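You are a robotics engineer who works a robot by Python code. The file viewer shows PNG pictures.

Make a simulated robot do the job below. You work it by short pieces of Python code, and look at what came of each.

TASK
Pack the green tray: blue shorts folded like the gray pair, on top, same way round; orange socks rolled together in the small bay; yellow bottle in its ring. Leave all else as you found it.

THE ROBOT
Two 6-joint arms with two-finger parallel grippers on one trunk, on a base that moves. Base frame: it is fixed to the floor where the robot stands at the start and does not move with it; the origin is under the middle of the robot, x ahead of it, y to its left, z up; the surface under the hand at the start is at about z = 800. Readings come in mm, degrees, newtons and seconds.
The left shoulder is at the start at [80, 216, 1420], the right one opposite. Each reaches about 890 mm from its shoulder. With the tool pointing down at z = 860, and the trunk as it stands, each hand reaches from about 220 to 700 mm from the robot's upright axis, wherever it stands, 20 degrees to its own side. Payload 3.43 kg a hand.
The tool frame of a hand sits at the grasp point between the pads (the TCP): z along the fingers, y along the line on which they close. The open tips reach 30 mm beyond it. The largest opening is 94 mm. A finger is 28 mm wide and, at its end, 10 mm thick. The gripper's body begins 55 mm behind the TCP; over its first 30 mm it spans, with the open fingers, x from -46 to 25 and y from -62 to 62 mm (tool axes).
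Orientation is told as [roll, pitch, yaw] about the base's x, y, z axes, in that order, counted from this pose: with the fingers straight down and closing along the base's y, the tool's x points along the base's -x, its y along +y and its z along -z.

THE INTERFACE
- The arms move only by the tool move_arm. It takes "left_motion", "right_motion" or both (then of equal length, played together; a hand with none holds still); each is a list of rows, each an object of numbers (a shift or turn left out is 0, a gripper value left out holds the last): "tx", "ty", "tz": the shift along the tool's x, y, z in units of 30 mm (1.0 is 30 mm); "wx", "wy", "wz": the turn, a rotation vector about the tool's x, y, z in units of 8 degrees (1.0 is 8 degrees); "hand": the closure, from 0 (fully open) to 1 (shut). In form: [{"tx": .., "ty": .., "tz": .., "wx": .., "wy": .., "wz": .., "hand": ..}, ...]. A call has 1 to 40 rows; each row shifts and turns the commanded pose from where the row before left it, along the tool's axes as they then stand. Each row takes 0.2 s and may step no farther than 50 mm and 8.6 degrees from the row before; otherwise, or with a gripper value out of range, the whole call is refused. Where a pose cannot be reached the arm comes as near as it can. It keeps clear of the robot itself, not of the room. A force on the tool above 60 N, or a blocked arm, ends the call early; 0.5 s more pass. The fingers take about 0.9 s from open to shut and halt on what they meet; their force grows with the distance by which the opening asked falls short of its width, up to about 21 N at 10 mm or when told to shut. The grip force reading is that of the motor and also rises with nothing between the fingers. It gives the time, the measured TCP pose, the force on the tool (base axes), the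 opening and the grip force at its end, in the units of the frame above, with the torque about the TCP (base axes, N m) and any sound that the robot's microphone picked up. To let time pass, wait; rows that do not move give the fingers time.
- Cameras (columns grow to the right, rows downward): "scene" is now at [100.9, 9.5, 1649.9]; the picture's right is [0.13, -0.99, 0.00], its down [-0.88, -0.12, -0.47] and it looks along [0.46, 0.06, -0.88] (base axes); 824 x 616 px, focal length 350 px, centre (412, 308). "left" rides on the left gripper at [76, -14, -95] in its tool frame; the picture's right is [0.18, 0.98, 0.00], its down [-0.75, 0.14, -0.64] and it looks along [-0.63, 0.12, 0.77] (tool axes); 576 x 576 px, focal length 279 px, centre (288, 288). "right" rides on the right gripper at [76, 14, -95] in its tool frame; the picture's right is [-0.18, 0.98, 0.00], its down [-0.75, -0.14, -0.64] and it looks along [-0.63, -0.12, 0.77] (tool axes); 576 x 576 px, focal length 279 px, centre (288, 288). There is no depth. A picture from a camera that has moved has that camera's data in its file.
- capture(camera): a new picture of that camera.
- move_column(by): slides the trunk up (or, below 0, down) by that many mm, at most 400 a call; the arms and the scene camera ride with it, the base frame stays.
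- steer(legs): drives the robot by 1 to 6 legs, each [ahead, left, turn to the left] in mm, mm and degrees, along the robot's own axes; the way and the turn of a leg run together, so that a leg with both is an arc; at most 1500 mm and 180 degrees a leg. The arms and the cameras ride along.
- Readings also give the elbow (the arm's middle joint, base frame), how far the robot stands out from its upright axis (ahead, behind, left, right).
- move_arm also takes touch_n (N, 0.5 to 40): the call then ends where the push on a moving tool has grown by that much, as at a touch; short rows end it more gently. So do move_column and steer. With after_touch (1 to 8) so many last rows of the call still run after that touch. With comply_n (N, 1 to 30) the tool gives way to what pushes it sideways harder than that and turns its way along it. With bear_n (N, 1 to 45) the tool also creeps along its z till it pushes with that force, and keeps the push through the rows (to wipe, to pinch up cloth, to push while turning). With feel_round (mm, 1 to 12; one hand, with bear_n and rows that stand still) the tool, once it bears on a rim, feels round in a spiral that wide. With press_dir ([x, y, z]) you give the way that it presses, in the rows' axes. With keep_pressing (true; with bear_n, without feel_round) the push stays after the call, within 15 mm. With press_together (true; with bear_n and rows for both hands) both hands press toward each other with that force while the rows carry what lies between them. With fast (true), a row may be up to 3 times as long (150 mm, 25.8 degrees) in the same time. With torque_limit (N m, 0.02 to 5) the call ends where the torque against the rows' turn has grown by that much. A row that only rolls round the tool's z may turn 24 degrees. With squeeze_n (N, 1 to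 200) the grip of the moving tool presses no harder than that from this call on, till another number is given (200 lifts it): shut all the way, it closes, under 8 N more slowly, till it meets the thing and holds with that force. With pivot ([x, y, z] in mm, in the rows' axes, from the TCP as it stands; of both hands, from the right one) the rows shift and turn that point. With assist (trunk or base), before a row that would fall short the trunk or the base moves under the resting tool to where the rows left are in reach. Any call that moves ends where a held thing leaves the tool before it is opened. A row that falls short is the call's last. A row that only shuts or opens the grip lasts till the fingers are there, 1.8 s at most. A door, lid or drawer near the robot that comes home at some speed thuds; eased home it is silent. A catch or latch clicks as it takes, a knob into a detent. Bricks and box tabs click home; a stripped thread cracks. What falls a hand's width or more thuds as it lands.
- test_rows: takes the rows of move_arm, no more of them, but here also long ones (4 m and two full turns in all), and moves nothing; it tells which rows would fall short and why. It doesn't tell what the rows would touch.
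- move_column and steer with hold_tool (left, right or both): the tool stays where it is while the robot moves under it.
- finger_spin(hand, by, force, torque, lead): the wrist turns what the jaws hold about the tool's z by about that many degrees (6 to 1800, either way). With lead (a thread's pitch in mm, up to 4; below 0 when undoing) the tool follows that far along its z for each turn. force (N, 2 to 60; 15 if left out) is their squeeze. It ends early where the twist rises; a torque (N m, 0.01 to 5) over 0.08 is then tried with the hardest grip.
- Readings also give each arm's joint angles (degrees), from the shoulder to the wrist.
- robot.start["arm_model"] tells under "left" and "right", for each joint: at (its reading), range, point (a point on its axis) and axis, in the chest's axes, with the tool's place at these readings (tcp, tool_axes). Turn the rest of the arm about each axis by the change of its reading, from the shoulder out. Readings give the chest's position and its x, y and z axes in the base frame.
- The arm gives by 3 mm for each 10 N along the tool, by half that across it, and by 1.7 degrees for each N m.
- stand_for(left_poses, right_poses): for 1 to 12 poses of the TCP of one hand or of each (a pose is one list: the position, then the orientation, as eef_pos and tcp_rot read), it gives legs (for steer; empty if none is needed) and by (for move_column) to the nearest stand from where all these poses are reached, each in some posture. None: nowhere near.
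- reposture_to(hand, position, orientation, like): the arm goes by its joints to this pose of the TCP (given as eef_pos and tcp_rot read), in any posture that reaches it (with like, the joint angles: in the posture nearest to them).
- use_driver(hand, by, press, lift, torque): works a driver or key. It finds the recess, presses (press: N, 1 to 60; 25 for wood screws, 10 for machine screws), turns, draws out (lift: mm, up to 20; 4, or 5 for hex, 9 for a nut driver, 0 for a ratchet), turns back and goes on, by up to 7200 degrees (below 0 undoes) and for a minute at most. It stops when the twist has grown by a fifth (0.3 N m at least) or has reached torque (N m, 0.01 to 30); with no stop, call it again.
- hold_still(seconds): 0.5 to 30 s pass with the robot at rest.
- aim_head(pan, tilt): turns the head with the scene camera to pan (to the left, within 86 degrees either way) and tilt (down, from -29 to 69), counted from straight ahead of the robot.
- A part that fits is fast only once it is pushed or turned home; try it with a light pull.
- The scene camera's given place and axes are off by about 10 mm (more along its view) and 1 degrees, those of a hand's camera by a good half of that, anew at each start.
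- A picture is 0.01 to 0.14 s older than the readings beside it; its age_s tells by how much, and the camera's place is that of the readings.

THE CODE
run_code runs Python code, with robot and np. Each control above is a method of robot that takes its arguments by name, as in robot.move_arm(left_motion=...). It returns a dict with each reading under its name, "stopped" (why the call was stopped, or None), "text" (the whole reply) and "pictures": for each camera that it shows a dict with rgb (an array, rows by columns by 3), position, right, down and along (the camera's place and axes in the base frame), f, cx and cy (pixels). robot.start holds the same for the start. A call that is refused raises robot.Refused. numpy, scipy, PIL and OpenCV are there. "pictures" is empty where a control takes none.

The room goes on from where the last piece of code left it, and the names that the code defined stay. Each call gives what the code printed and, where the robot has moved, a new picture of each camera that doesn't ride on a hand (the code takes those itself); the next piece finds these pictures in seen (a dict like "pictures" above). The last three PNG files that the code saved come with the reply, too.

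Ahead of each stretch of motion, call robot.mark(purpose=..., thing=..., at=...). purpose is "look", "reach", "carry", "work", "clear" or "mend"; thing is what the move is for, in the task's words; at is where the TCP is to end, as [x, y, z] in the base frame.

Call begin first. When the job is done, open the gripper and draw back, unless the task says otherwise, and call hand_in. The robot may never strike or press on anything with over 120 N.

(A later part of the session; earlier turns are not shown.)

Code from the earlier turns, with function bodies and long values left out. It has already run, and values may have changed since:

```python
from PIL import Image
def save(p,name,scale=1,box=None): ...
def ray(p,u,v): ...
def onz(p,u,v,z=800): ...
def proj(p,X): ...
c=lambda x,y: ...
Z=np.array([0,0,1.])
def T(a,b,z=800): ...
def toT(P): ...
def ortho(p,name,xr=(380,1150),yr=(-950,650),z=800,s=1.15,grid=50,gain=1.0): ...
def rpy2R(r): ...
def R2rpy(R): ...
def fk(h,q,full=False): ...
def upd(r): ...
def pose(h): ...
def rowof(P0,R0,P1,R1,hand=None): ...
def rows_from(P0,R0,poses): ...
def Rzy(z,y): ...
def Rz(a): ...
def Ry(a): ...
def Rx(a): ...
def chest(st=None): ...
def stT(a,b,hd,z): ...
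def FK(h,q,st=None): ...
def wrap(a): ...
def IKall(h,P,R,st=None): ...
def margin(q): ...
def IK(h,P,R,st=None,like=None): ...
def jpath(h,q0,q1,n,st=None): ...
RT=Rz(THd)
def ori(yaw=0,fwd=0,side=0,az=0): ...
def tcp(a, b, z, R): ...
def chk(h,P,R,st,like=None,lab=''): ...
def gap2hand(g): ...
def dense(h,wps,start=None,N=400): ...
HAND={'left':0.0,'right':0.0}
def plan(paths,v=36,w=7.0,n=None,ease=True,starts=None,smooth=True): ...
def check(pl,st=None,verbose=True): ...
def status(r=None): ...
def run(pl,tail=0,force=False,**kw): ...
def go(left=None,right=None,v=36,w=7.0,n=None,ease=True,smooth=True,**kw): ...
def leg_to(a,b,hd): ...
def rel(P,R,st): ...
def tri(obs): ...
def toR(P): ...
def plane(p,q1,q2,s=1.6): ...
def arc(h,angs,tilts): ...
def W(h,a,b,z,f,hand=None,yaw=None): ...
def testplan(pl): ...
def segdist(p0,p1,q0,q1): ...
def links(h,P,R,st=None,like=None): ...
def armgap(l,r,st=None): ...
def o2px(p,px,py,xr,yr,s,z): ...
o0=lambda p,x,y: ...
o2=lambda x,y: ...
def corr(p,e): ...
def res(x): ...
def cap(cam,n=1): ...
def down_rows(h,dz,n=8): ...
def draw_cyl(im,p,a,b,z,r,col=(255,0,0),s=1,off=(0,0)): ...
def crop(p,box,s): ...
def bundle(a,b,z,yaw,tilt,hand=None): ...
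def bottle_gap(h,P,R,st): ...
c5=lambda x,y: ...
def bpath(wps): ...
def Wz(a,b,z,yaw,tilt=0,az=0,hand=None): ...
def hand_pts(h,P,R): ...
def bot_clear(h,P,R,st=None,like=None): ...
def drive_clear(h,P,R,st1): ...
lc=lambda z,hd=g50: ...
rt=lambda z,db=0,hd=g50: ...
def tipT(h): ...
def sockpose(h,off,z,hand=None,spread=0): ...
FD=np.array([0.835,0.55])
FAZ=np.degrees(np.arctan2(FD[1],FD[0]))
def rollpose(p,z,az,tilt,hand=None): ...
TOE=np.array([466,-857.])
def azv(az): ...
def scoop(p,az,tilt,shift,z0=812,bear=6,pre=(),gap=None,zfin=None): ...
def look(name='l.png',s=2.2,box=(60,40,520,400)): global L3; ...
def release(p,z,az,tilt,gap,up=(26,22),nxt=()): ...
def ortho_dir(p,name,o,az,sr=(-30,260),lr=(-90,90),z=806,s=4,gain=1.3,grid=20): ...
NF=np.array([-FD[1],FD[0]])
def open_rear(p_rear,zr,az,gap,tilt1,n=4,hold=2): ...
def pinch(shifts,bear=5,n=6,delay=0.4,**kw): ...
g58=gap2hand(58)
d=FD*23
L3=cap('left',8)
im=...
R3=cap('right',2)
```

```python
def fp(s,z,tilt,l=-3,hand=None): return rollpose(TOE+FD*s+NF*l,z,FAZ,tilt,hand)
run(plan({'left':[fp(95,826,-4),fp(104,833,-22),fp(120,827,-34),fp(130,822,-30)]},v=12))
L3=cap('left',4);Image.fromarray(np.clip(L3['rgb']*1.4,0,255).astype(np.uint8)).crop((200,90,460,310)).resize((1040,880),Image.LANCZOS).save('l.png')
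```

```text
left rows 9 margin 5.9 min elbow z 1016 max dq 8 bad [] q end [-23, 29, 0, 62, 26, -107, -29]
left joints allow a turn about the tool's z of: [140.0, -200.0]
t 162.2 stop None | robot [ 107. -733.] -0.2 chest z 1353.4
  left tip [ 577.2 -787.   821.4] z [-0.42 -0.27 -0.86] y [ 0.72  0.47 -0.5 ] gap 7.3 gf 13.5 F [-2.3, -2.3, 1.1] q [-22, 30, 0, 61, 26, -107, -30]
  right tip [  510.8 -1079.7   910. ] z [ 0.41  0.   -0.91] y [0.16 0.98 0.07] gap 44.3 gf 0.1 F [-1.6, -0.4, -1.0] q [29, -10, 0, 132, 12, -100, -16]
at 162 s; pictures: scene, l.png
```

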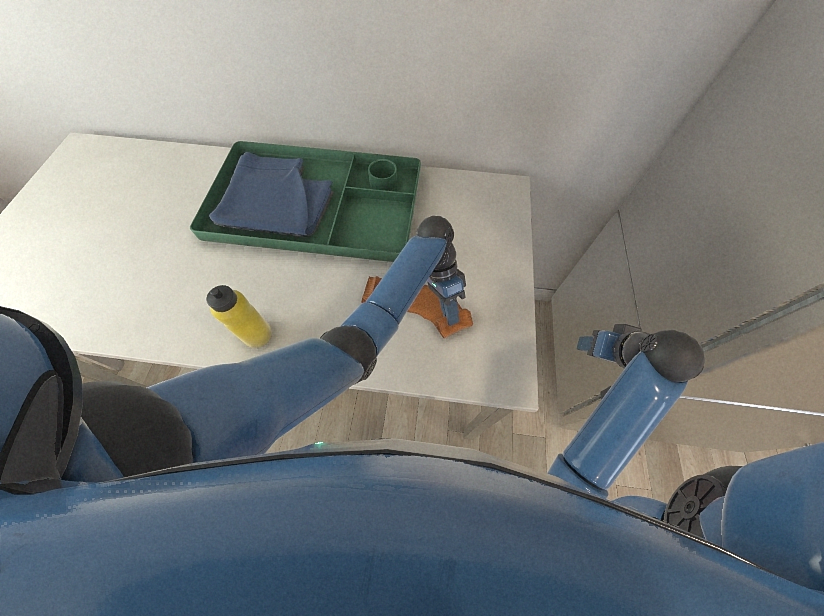

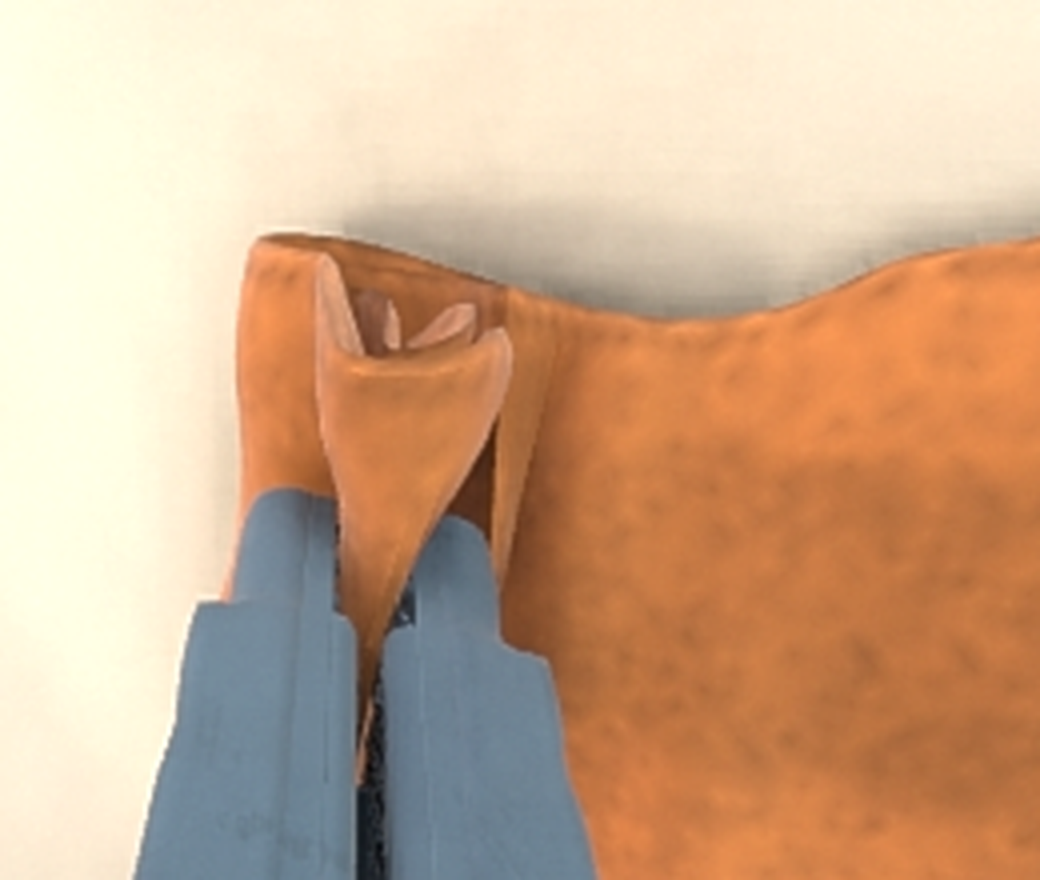

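```python
ps=open_rear(TOE+FD*128-NF*3,823,FAZ,56,8,n=6)
P,R,hd=ps[-1]
ps+=[(P-Z*5,R,hd),(P-Z*10,R,hd),(P-Z*10,R,hd)]
run({'left':ps})
look('l1.png',1.8)
run(plan({'left':[(P+Z*20,R,hd),fp(125,858,8,hand=gap2hand(72))]},v=18))
look('l2.png',1.8);ortho_dir(L3,'o.png',TOE,FAZ,sr=(50,280),z=812)
```

```text
left rows 10 margin 7.9 min elbow z 1022 max dq 6 bad [] q end [-35, 19, 0, 83, -8, -99, -22]
left joints allow a turn about the tool's z of: [150.0, -190.0]
t 164.3 stop None | robot [ 107. -733.] -0.2 chest z 1353.5
  left tip [ 597.4 -774.6  817.5] z [ 0.12  0.08 -0.99] y [0.83 0.55 0.14] gap 56.0 gf 0.0 F [0.9, 0.1, 5.0] q [-36, 19, 0, 83, -8, -99, -22]
  right tip [  510.9 -1079.5   910.2] z [ 0.41  0.   -0.91] y [0.16 0.98 0.07] gap 44.3 gf 0.0 F [-1.8, -0.2, -1.4] q [29, -10, 0, 132, 12, -100, -16]
left rows 5 margin 8.3 min elbow z 1021 max dq 3 bad [] q end [-39, 18, 0, 91, -8, -107, -20]
left joints allow a turn about the tool's z of: [150.0, -190.0]
t 166.7 stop None | robot [ 107. -733.] -0.2 chest z 1353.4
  left tip [ 571.9 -790.6  856.5] z [ 0.12  0.08 -0.99] y [0.83 0.55 0.14] gap 72.3 gf 0.1 F [0.8, -0.8, 1.1] q [-39, 18, 0, 91, -8, -107, -20]
  right tip [  510.8 -1079.7   910.1] z [ 0.41  0.   -0.91] y [0.16 0.98 0.07] gap 44.3 gf 0.1 F [-1.8, -0.3, -1.3] q [29, -10, 0, 132, 12, -100, -16]
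at 167 s; pictures: scene, l1.png, l2.png, o.png
```

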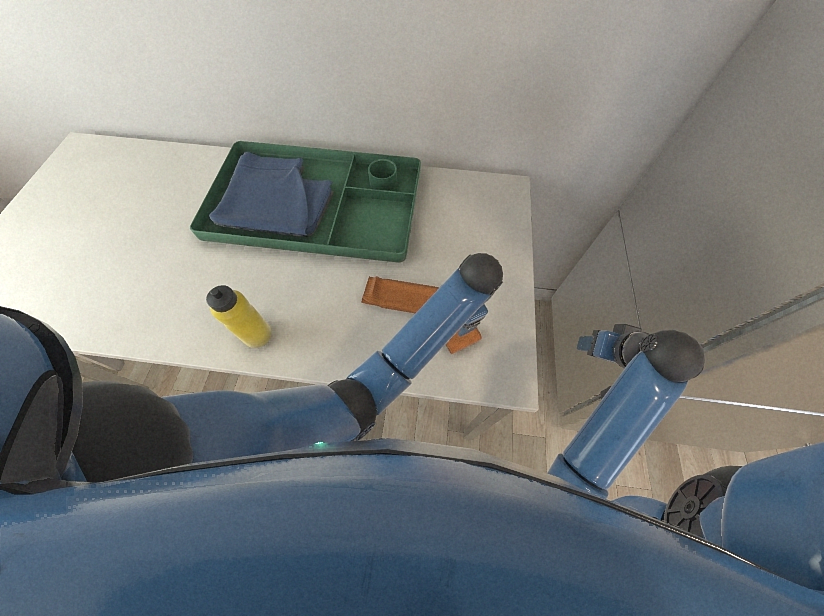

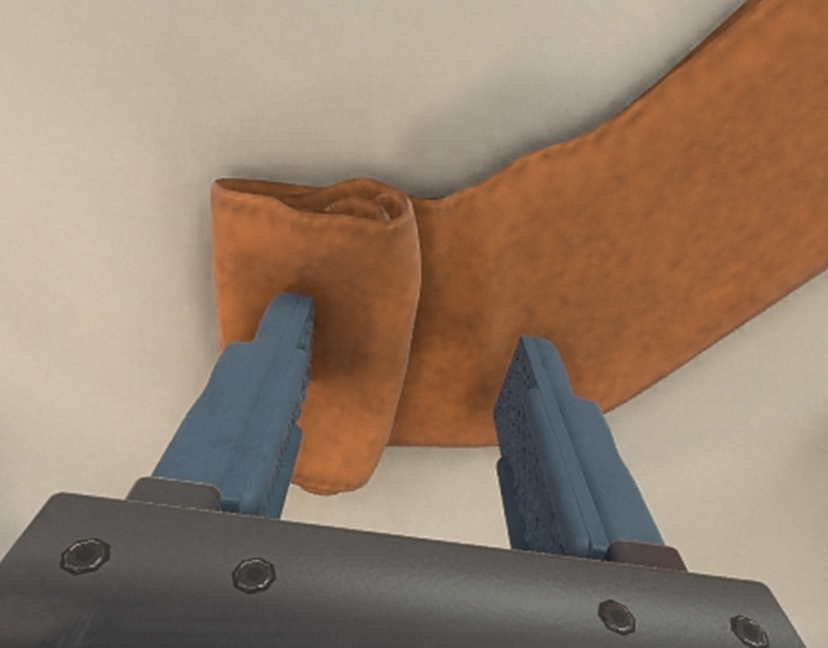

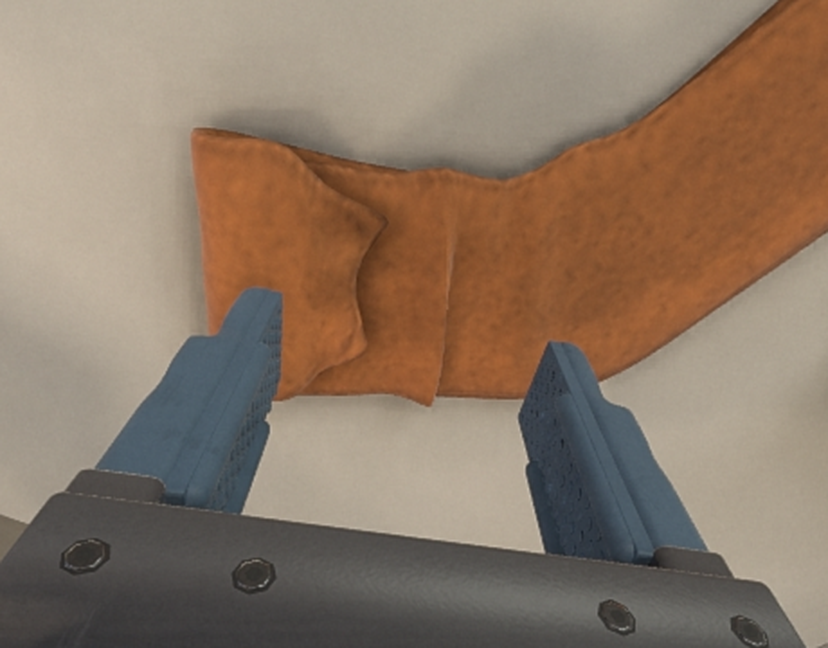

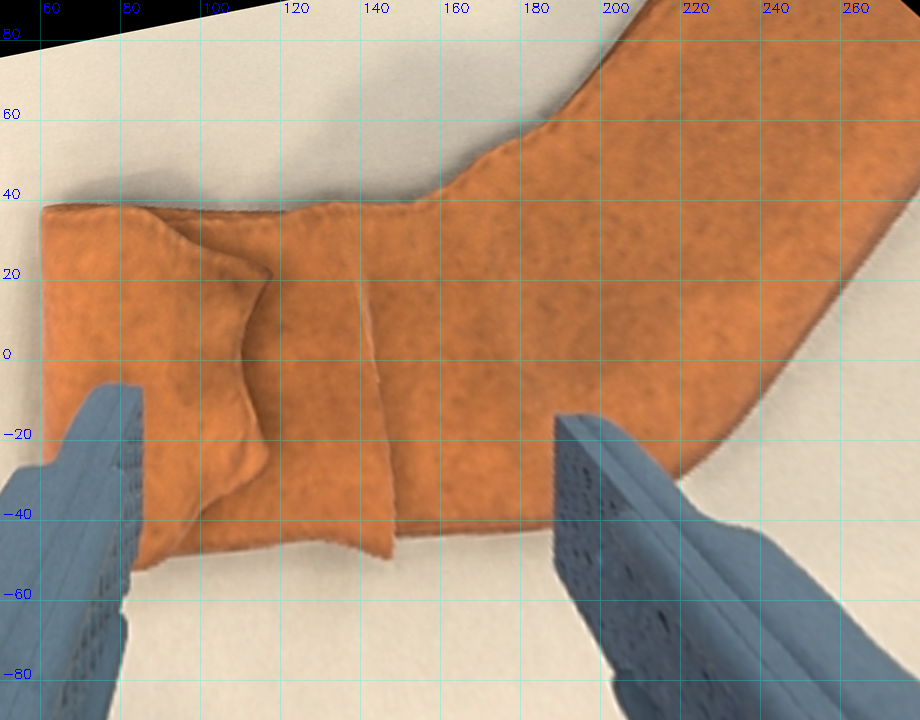

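```python
def front_pose(pf,zf,az,g,tilt,hand=None):
    d=azv(az); return rollpose(pf-d*g/2*np.cos(np.radians(tilt)),zf-g/2*np.sin(np.radians(tilt)),az,tilt,hand)
def scoop2(pf,zf,az,g0,g1,t0,t1,n=7,delay=0.2,**kw):
    ps=[]
    for i in range(n+1):
        u=float(np.clip((i+1-delay)/n,0,1)); g=g0+(g1-g0)*u; gh=g0+(g1-g0)*(i+1)/n if i<n else 0
        w=front_pose(pf,zf,az,g,t0+(t1-t0)*u*u); ps.append((w[0],w[1],gap2hand(max(gh,0))))
    ps+=[ps[-1]]*2
    return run({'left':ps},**kw)
robot.mark(purpose='mend',thing='orange socks',at=fp(140,824,-25)[0].tolist())
pf=TOE+FD*106-NF*4; g58=gap2hand(58)
run(plan({'left':[front_pose(pf,836,FAZ,58,7,g58),front_pose(pf,808.5,FAZ,58,7,g58)]},v=22))
look('l1.png',1.6)
scoop2(pf,807.0,FAZ,58,10,7,20)
L3=cap('left',4);Image.fromarray(np.clip(L3['rgb']*1.3,0,255).astype(np.uint8)).crop((200,90,460,310)).resize((1040,880),Image.LANCZOS).save('l.png')
```

```text
left rows 6 margin 8.2 min elbow z 1014 max dq 3 bad [] q end [-44, 15, 0, 86, -7, -100, -13]
left joints allow a turn about the tool's z of: [150.0, -180.0]
t 168.4 stop None | robot [ 107. -733.] -0.2 chest z 1353.4
  left tip [ 532.9 -817.8  805.8] z [ 0.11  0.07 -0.99] y [0.83 0.55 0.12] gap 58.4 gf 0.0 F [-0.7, -2.0, 3.1] q [-44, 15, 0, 86, -7, -100, -13]
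  right tip [  510.9 -1079.7   910.1] z [ 0.41  0.   -0.91] y [0.16 0.98 0.07] gap 44.3 gf 0.1 F [-1.8, -0.2, -1.1] q [29, -10, 0, 132, 12, -100, -16]
left rows 10 margin 15.8 min elbow z 1011 max dq 3 bad [] q end [-48, 14, 0, 85, -20, -96, -11]
left joints allow a turn about the tool's z of: [160.0, -180.0]
t 170.5 stop None | robot [ 107. -733.] -0.2 chest z 1353.4
  left tip [ 552.4 -804.9  806. ] z [ 0.28  0.19 -0.94] y [0.79 0.52 0.34] gap 8.7 gf 16.3 F [-0.3, -2.0, 4.8] q [-48, 14, 0, 85, -20, -96, -11]
  right tip [  510.4 -1079.7   910.1] z [ 0.41  0.   -0.91] y [0.16 0.98 0.07] gap 44.3 gf 0.3 F [-1.7, -0.3, -1.5] q [30, -10, 0, 132, 12, -100, -16]
at 171 s; pictures: scene, l1.png, l.png
```

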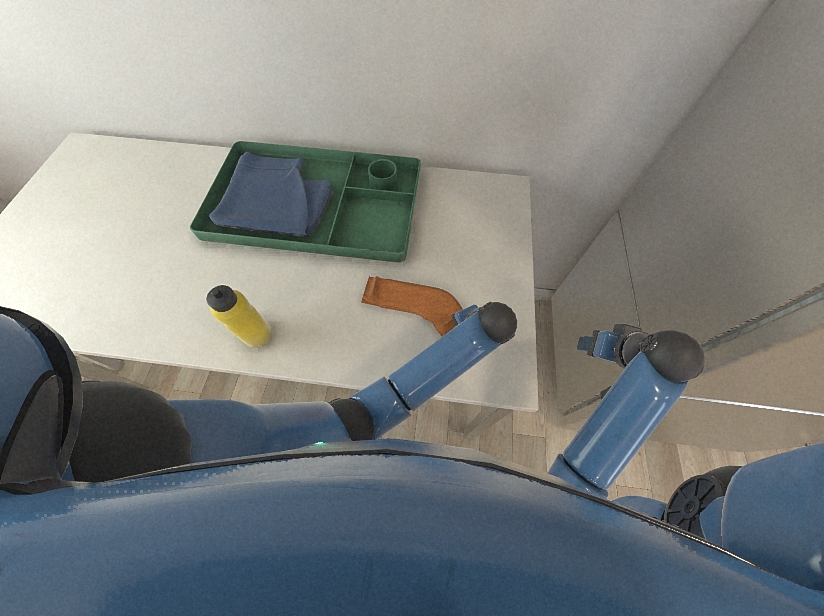

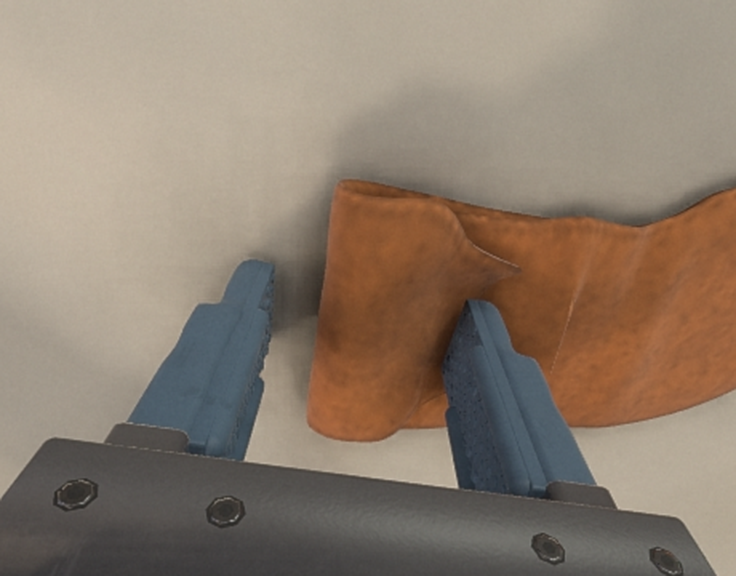

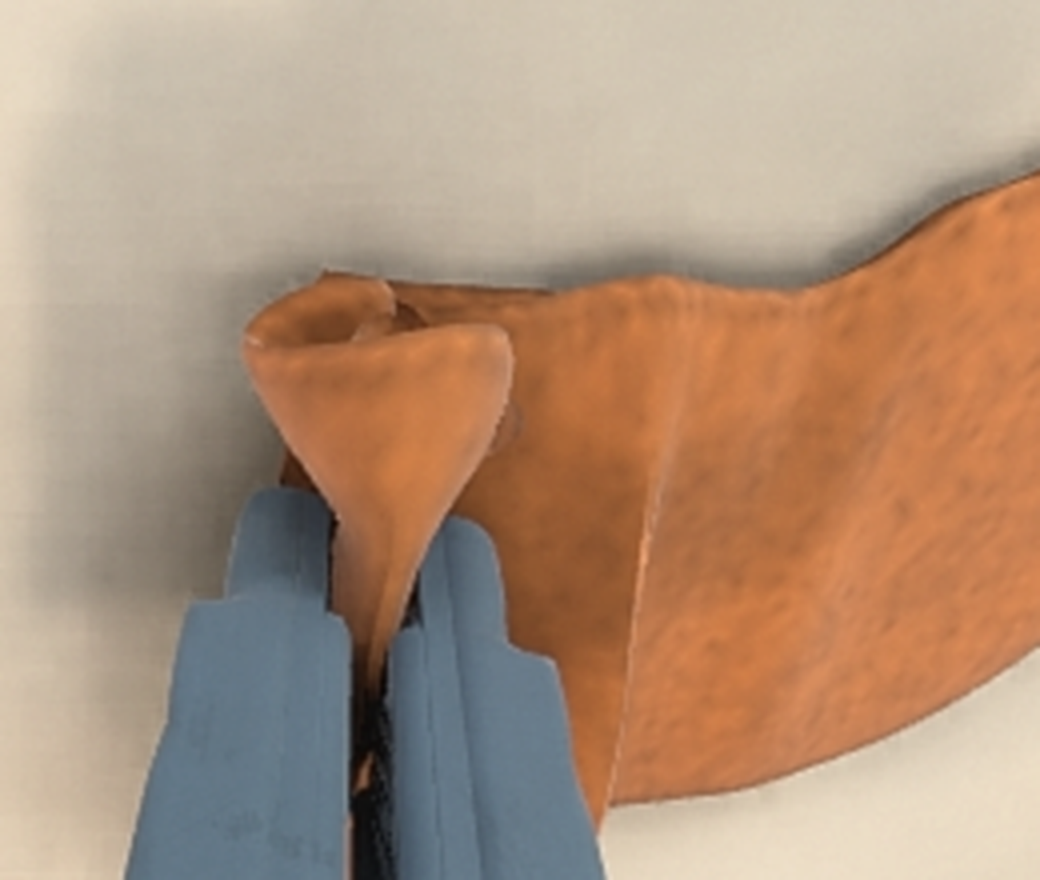

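```python
def fp(s,z,tilt,l=-3,hand=None,daz=0): return rollpose(TOE+FD*s+NF*l,z,FAZ+daz,tilt,hand)
robot.mark(purpose='work',thing='orange socks',at=fp(148,824,-25)[0].tolist())
run(plan({'left':[fp(102,824,4,-4),fp(114,835,-14,-3,daz=4),fp(134,832,-26,-1,daz=8),fp(149,823,-26,2,daz=11)]},v=12))
L3=cap('left',4);Image.fromarray(np.clip(L3['rgb']*1.3,0,255).astype(np.uint8)).crop((160,70,460,330)).resize((1050,910),Image.LANCZOS).save('l.png')
S6=cap('scene',4);ortho_dir(S6,'o.png',TOE,FAZ,sr=(50,330),lr=(-90,150),z=812,s=3)
```

```text
left rows 11 margin 7.4 min elbow z 1013 max dq 6 bad [] q end [-21, 25, 0, 70, 24, -105, -20]
left joints allow a turn about the tool's z of: [150.0, -190.0]
t 173.2 stop None | robot [ 107. -733.] -0.2 chest z 1353.4
  left tip [ 589.9 -772.8  821.4] z [-0.32 -0.31 -0.9 ] y [ 0.64  0.62 -0.44] gap 8.1 gf 15.0 F [0.2, 0.1, 1.9] q [-21, 26, 0, 69, 25, -105, -20]
  right tip [  510.7 -1079.6   910.1] z [ 0.41  0.   -0.91] y [0.16 0.98 0.07] gap 44.3 gf 0.1 F [-1.7, -0.2, -1.7] q [30, -10, 0, 132, 12, -100, -16]
at 173 s; pictures: scene, l.png, o.png
```

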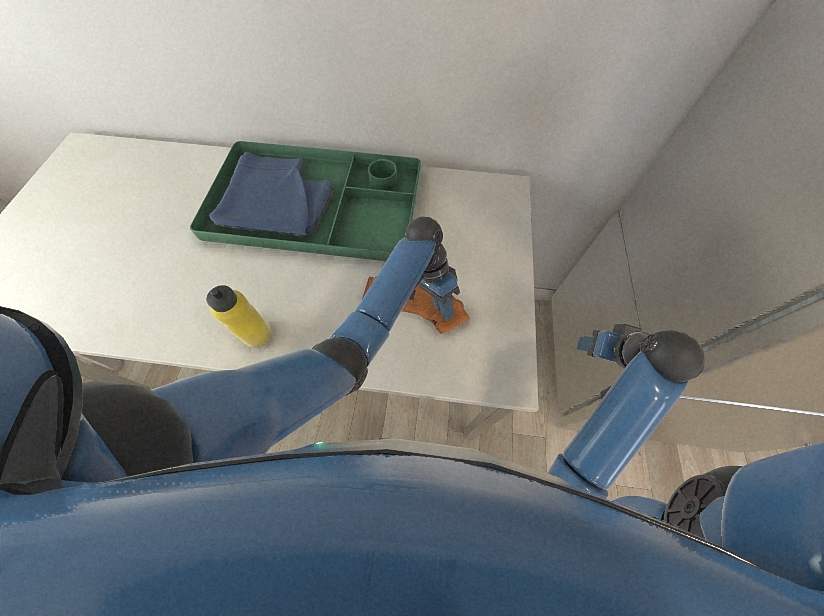

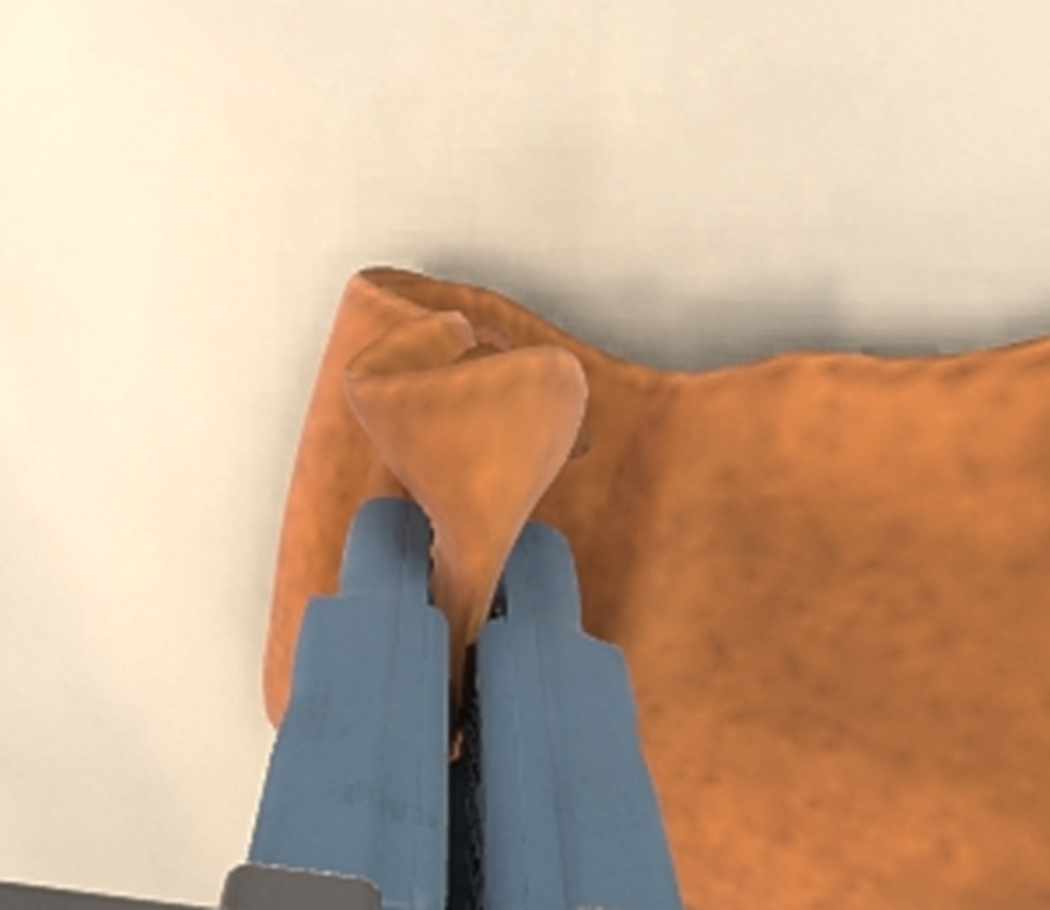

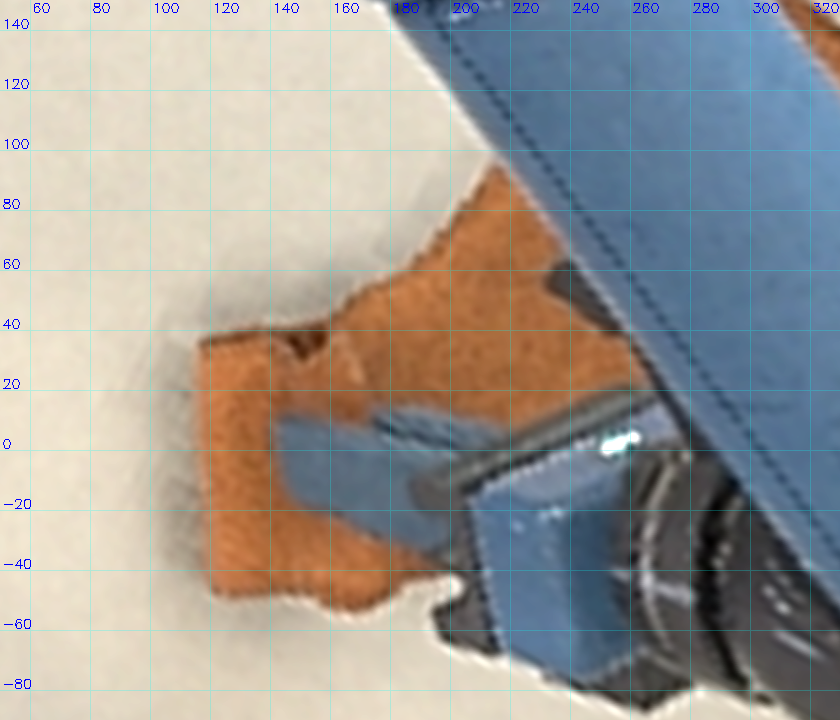

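```python
AZ2=FAZ+9
ps=open_rear(TOE+FD*145+NF*1,823,AZ2,60,10,n=6)
P,R,hd=ps[-1]; dd=RT@np.r_[azv(AZ2),0]
ps+=[(P-Z*5-dd*3,R,hd),(P-Z*11-dd*4,R,hd),(P-Z*14-dd*4,R,hd)]+[(P-Z*14-dd*4,R,hd)]*3
run({'left':ps})
look('l1.png',1.8)
P,R=pose('left')
run({'left':[(P+Z*k,R,hd) for k in (2,4,7,10,14,18,18)]})
look('l2.png',1.8)
```

```text
left rows 13 margin 9.6 min elbow z 1022 max dq 6 bad [] q end [-34, 19, 0, 82, -10, -98, -14]
left joints allow a turn about the tool's z of: [150.0, -180.0]
t 175.9 stop None | robot [ 107. -733.] -0.2 chest z 1353.4
  left tip [ 605.5 -759.6  816.2] z [ 0.13  0.12 -0.98] y [0.73 0.67 0.18] gap 59.4 gf 0.1 F [-0.6, -1.7, 7.0] q [-35, 19, 0, 82, -10, -99, -14]
  right tip [  510.4 -1079.3   910.1] z [ 0.41  0.   -0.91] y [0.16 0.98 0.07] gap 44.3 gf 0.0 F [-1.5, -0.4, -1.7] q [30, -10, 0, 132, 12, -100, -16]
left rows 7 margin 13.2 min elbow z 1023 max dq 1 bad [] q end [-35, 19, 0, 85, -10, -102, -15]
left joints allow a turn about the tool's z of: [150.0, -180.0]
t 177.4 stop None | robot [ 107. -733.] -0.2 chest z 1353.4
  left tip [ 605.3 -759.9  832.5] z [ 0.13  0.12 -0.98] y [0.73 0.66 0.18] gap 59.8 gf 0.0 F [-0.2, -1.2, 1.4] q [-35, 19, 0, 85, -10, -102, -15]
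  right tip [  510.7 -1079.6   910.1] z [ 0.41  0.   -0.91] y [0.16 0.98 0.07] gap 44.3 gf 0.1 F [-1.6, -0.2, -1.5] q [30, -10, 0, 132, 12, -100, -16]
at 177 s; pictures: scene, l1.png, l2.png
```

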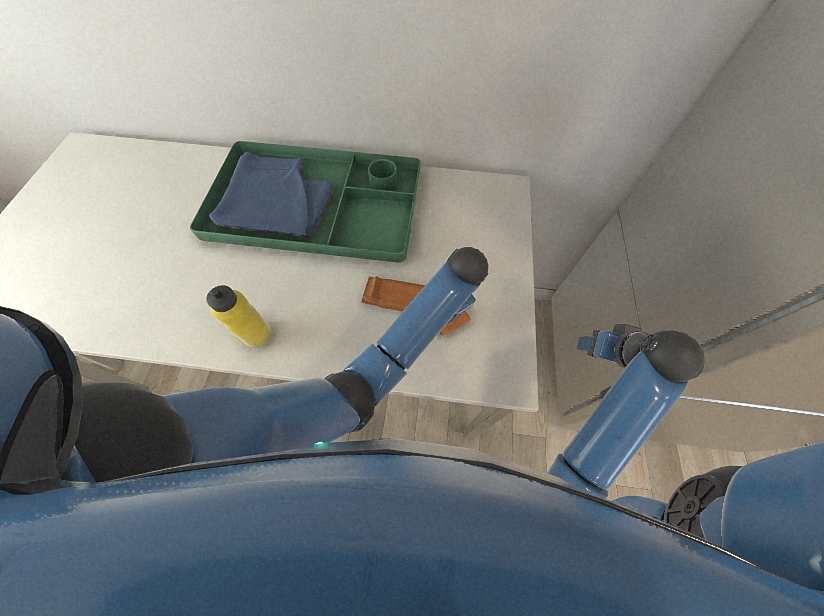

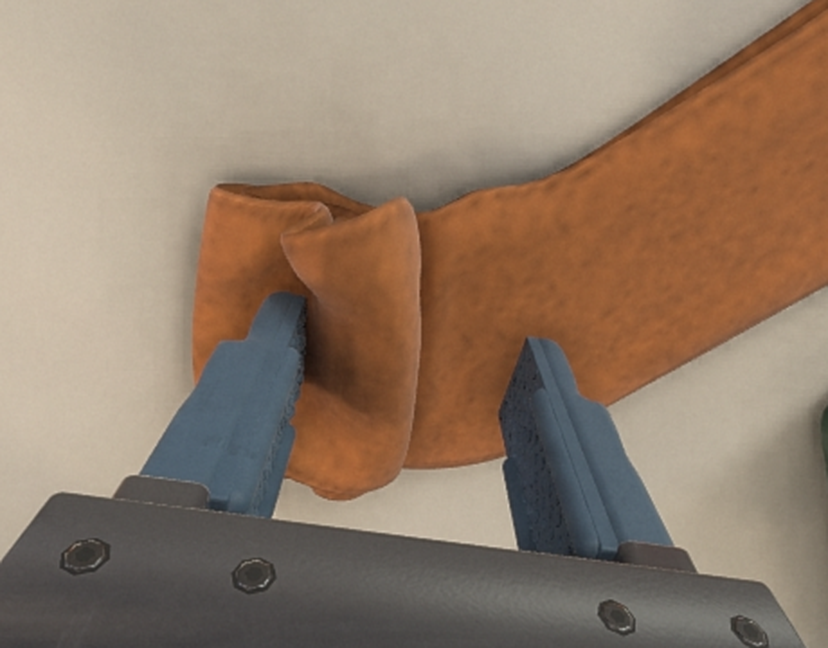

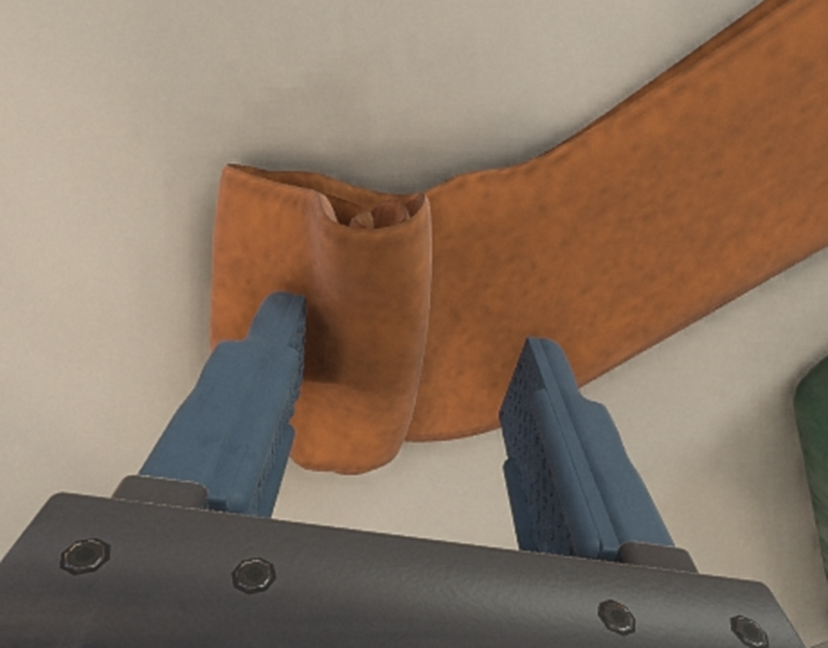

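```python
La=L3
P,R=pose('left');hd=HAND['left']
run({'left':[(P+Z*k,R,hd) for k in (4,8,12,15,15)]})
look('l2.png',1.8)
ortho_dir(La,'o1.png',TOE,FAZ,sr=(80,240),lr=(-70,70),z=815,s=5);ortho_dir(L3,'o2.png',TOE,FAZ,sr=(80,240),lr=(-70,70),z=815,s=5)
```

```text
left rows 5 margin 10.9 min elbow z 1024 max dq 1 bad [] q end [-35, 20, 0, 87, -10, -104, -15]
left joints allow a turn about the tool's z of: [150.0, -180.0]
t 178.6 stop None | robot [ 107. -733.] -0.2 chest z 1353.4
  left tip [ 605.4 -759.3  847.4] z [ 0.13  0.12 -0.98] y [0.73 0.66 0.18] gap 59.8 gf 0.2 F [0.9, -1.4, 1.0] q [-35, 20, 0, 87, -10, -104, -15]
  right tip [  510.6 -1079.6   910. ] z [ 0.4   0.   -0.91] y [0.16 0.98 0.07] gap 44.3 gf 0.0 F [-1.7, -0.2, -1.5] q [30, -10, 0, 132, 12, -100, -16]
at 179 s; pictures: scene, l2.png, o1.png, o2.png
```

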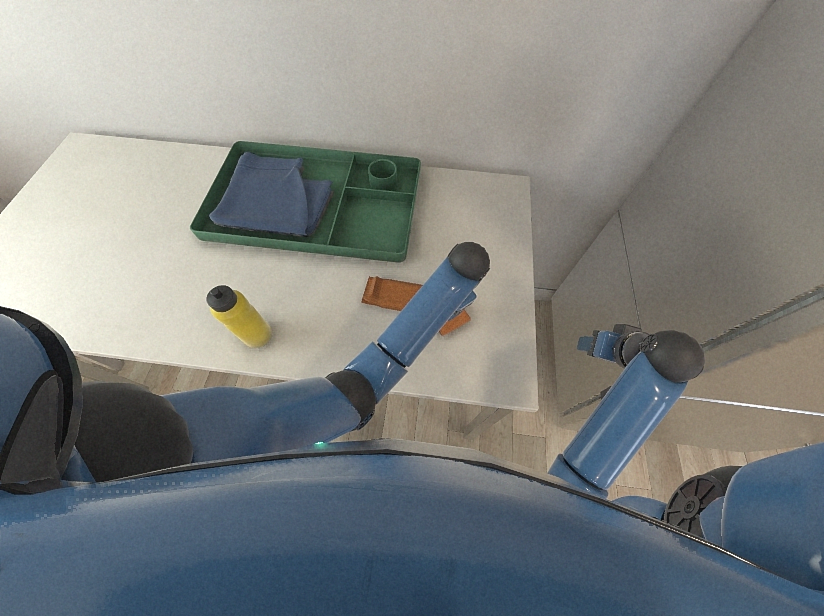

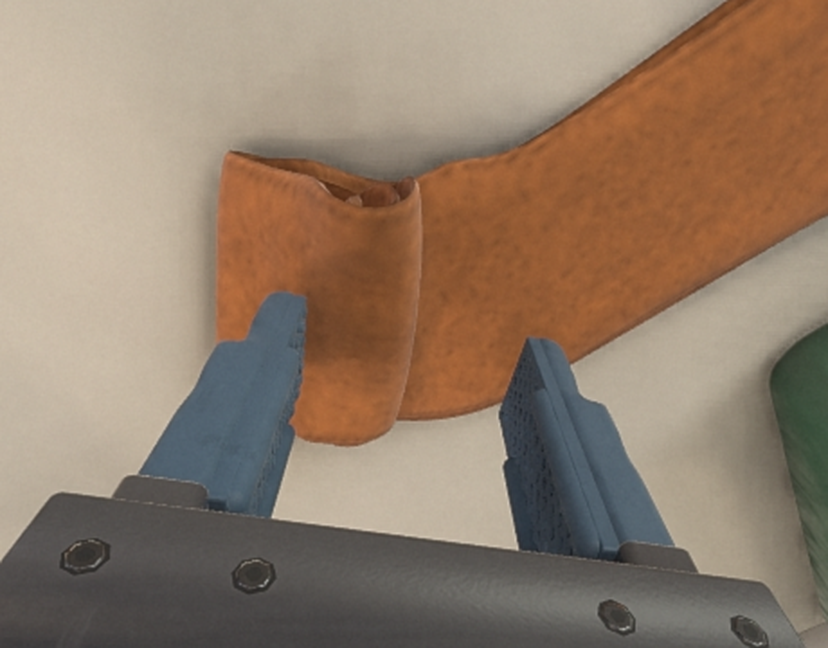

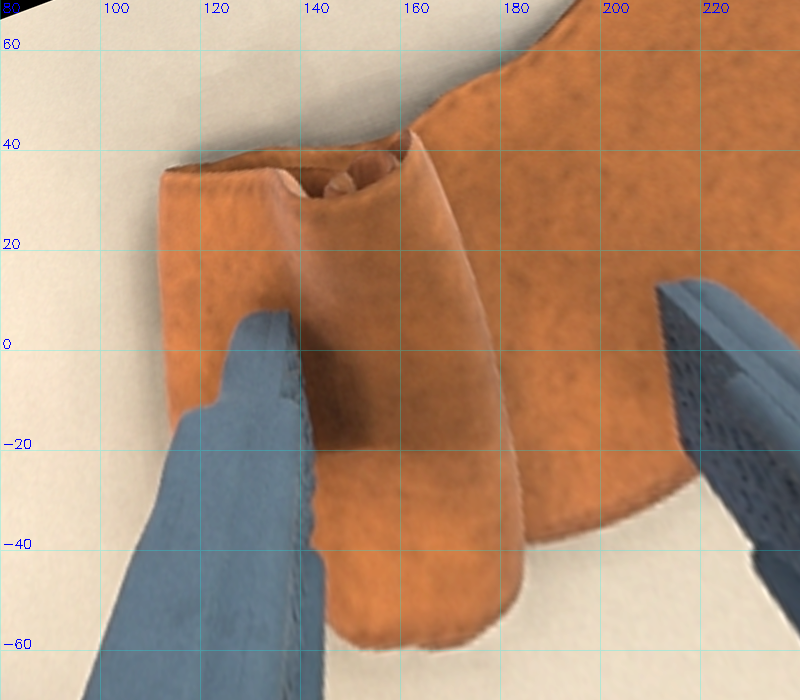

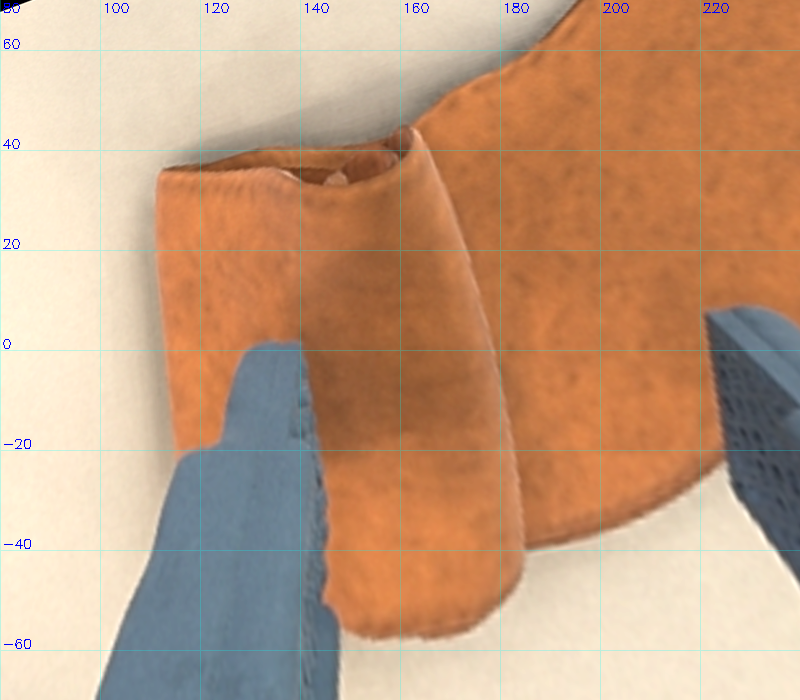

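```python
AZ3=FAZ+8; pf=TOE+FD*182-NF*2; g80=gap2hand(80)
robot.mark(purpose='work',thing='orange socks',at=rollpose((633,-728),826,80,-25)[0].tolist())
run(plan({'left':[front_pose(pf,849,AZ3,80,5,g80),front_pose(pf,808.5,AZ3,80,4.5,g80)]},v=20))
look('l1.png',1.6)
scoop2(pf,806.5,AZ3,80,16,4,16,n=9)
L3=cap('left',4);Image.fromarray(np.clip(L3['rgb']*1.3,0,255).astype(np.uint8)).crop((160,70,460,330)).resize((1050,910),Image.LANCZOS).save('l.png')
```

```text
left rows 5 margin 10.0 min elbow z 1025 max dq 3 bad [] q end [-36, 20, 0, 79, -4, -98, -13]
left joints allow a turn about the tool's z of: [150.0, -180.0]
t 180.6 stop None | robot [ 107. -733.] -0.2 chest z 1353.4
  left tip [ 588.9 -785.1  805.5] z [ 0.06  0.05 -1.  ] y [0.75 0.66 0.08] gap 79.8 gf 0.1 F [1.4, 1.1, 0.9] q [-36, 20, 0, 80, -4, -98, -13]
  right tip [  510.7 -1079.6   910. ] z [ 0.4   0.   -0.91] y [0.16 0.98 0.07] gap 44.3 gf 0.2 F [-1.6, -0.1, -1.6] q [30, -10, 0, 132, 12, -100, -16]
left rows 12 margin 17.0 min elbow z 1024 max dq 2 bad [] q end [-37, 19, 0, 79, -16, -95, -13]
left joints allow a turn about the tool's z of: [160.0, -180.0]
t 183.3 stop None | robot [ 107. -733.] -0.2 chest z 1353.4
  left tip [ 613.4 -763.7  804.8] z [ 0.2   0.18 -0.96] y [0.72 0.63 0.27] gap 12.4 gf 20.3 F [-1.1, -1.1, 3.4] q [-37, 19, 0, 79, -15, -95, -13]
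  right tip [  510.7 -1079.6   910. ] z [ 0.41  0.   -0.91] y [0.16 0.98 0.07] gap 44.3 gf 0.1 F [-1.6, -0.3, -1.6] q [30, -10, 0, 132, 12, -100, -16]
at 183 s; pictures: scene, l1.png, l.png
```

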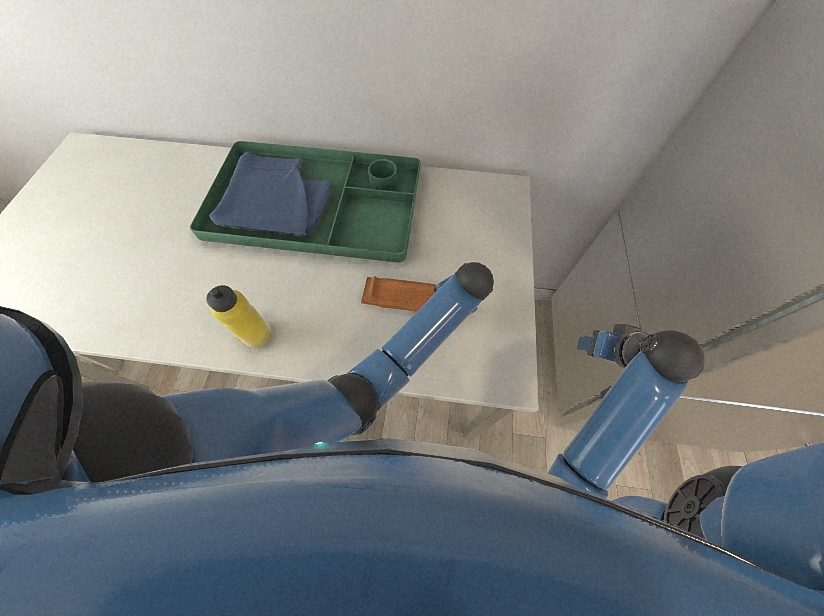

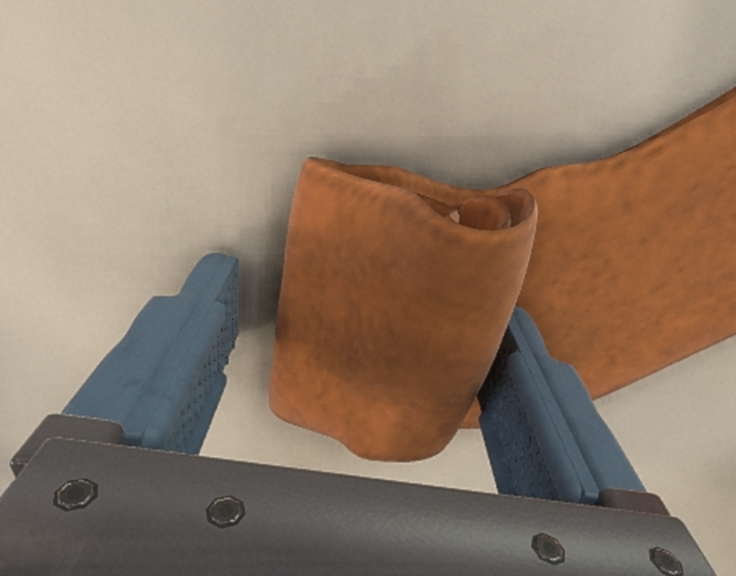

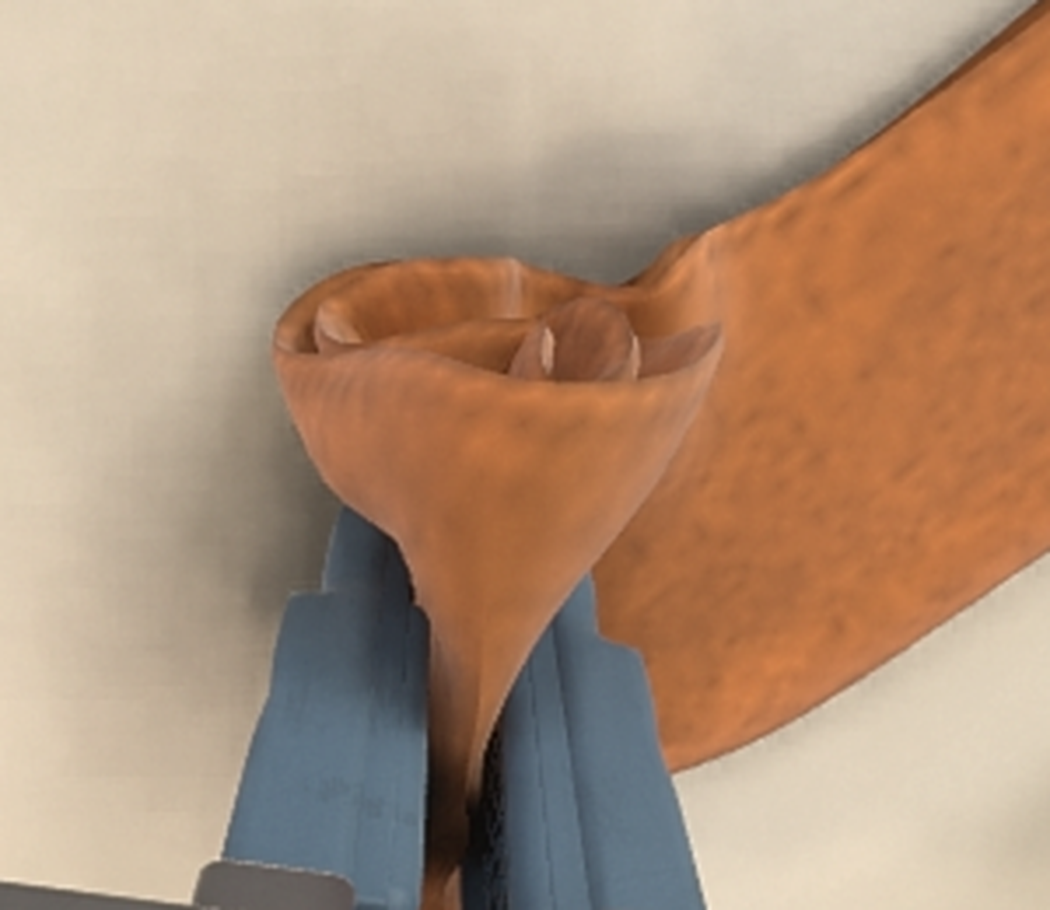

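```python
pl=plan({'left':[rollpose((616,-758),820,48,2),rollpose((624,-746),829,64,-24),rollpose((632,-730),822,80,-50)]},v=14,w=7)
run(pl)
L3=cap('left',4);Image.fromarray(np.clip(L3['rgb']*1.3,0,255).astype(np.uint8)).crop((130,50,490,350)).resize((1080,900),Image.LANCZOS).save('l.png')
S6=cap('scene',4);ortho(S6,'o.png',xr=(520,760),yr=(-850,-500),s=3.5,grid=20,z=812,gain=1.2)
```

```text
left rows 13 margin 13.5 min elbow z 1025 max dq 6 bad [] q end [-4, 20, 0, 67, 50, -93, -6]
left joints allow a turn about the tool's z of: [160.0, -170.0]
t 186.4 stop None | robot [ 107. -733.] -0.2 chest z 1353.4
  left tip [ 632.6 -729.5  822.3] z [-0.13 -0.75 -0.65] y [ 0.11  0.64 -0.76] gap 11.7 gf 18.7 F [0.8, 0.6, 0.0] q [-4, 20, 0, 67, 50, -92, -6]
  right tip [  510.7 -1079.5   910. ] z [ 0.4   0.   -0.91] y [0.16 0.98 0.07] gap 44.3 gf 0.0 F [-1.6, -0.1, -1.6] q [30, -10, 0, 132, 12, -100, -16]
at 187 s; pictures: scene, l.png, o.png
```

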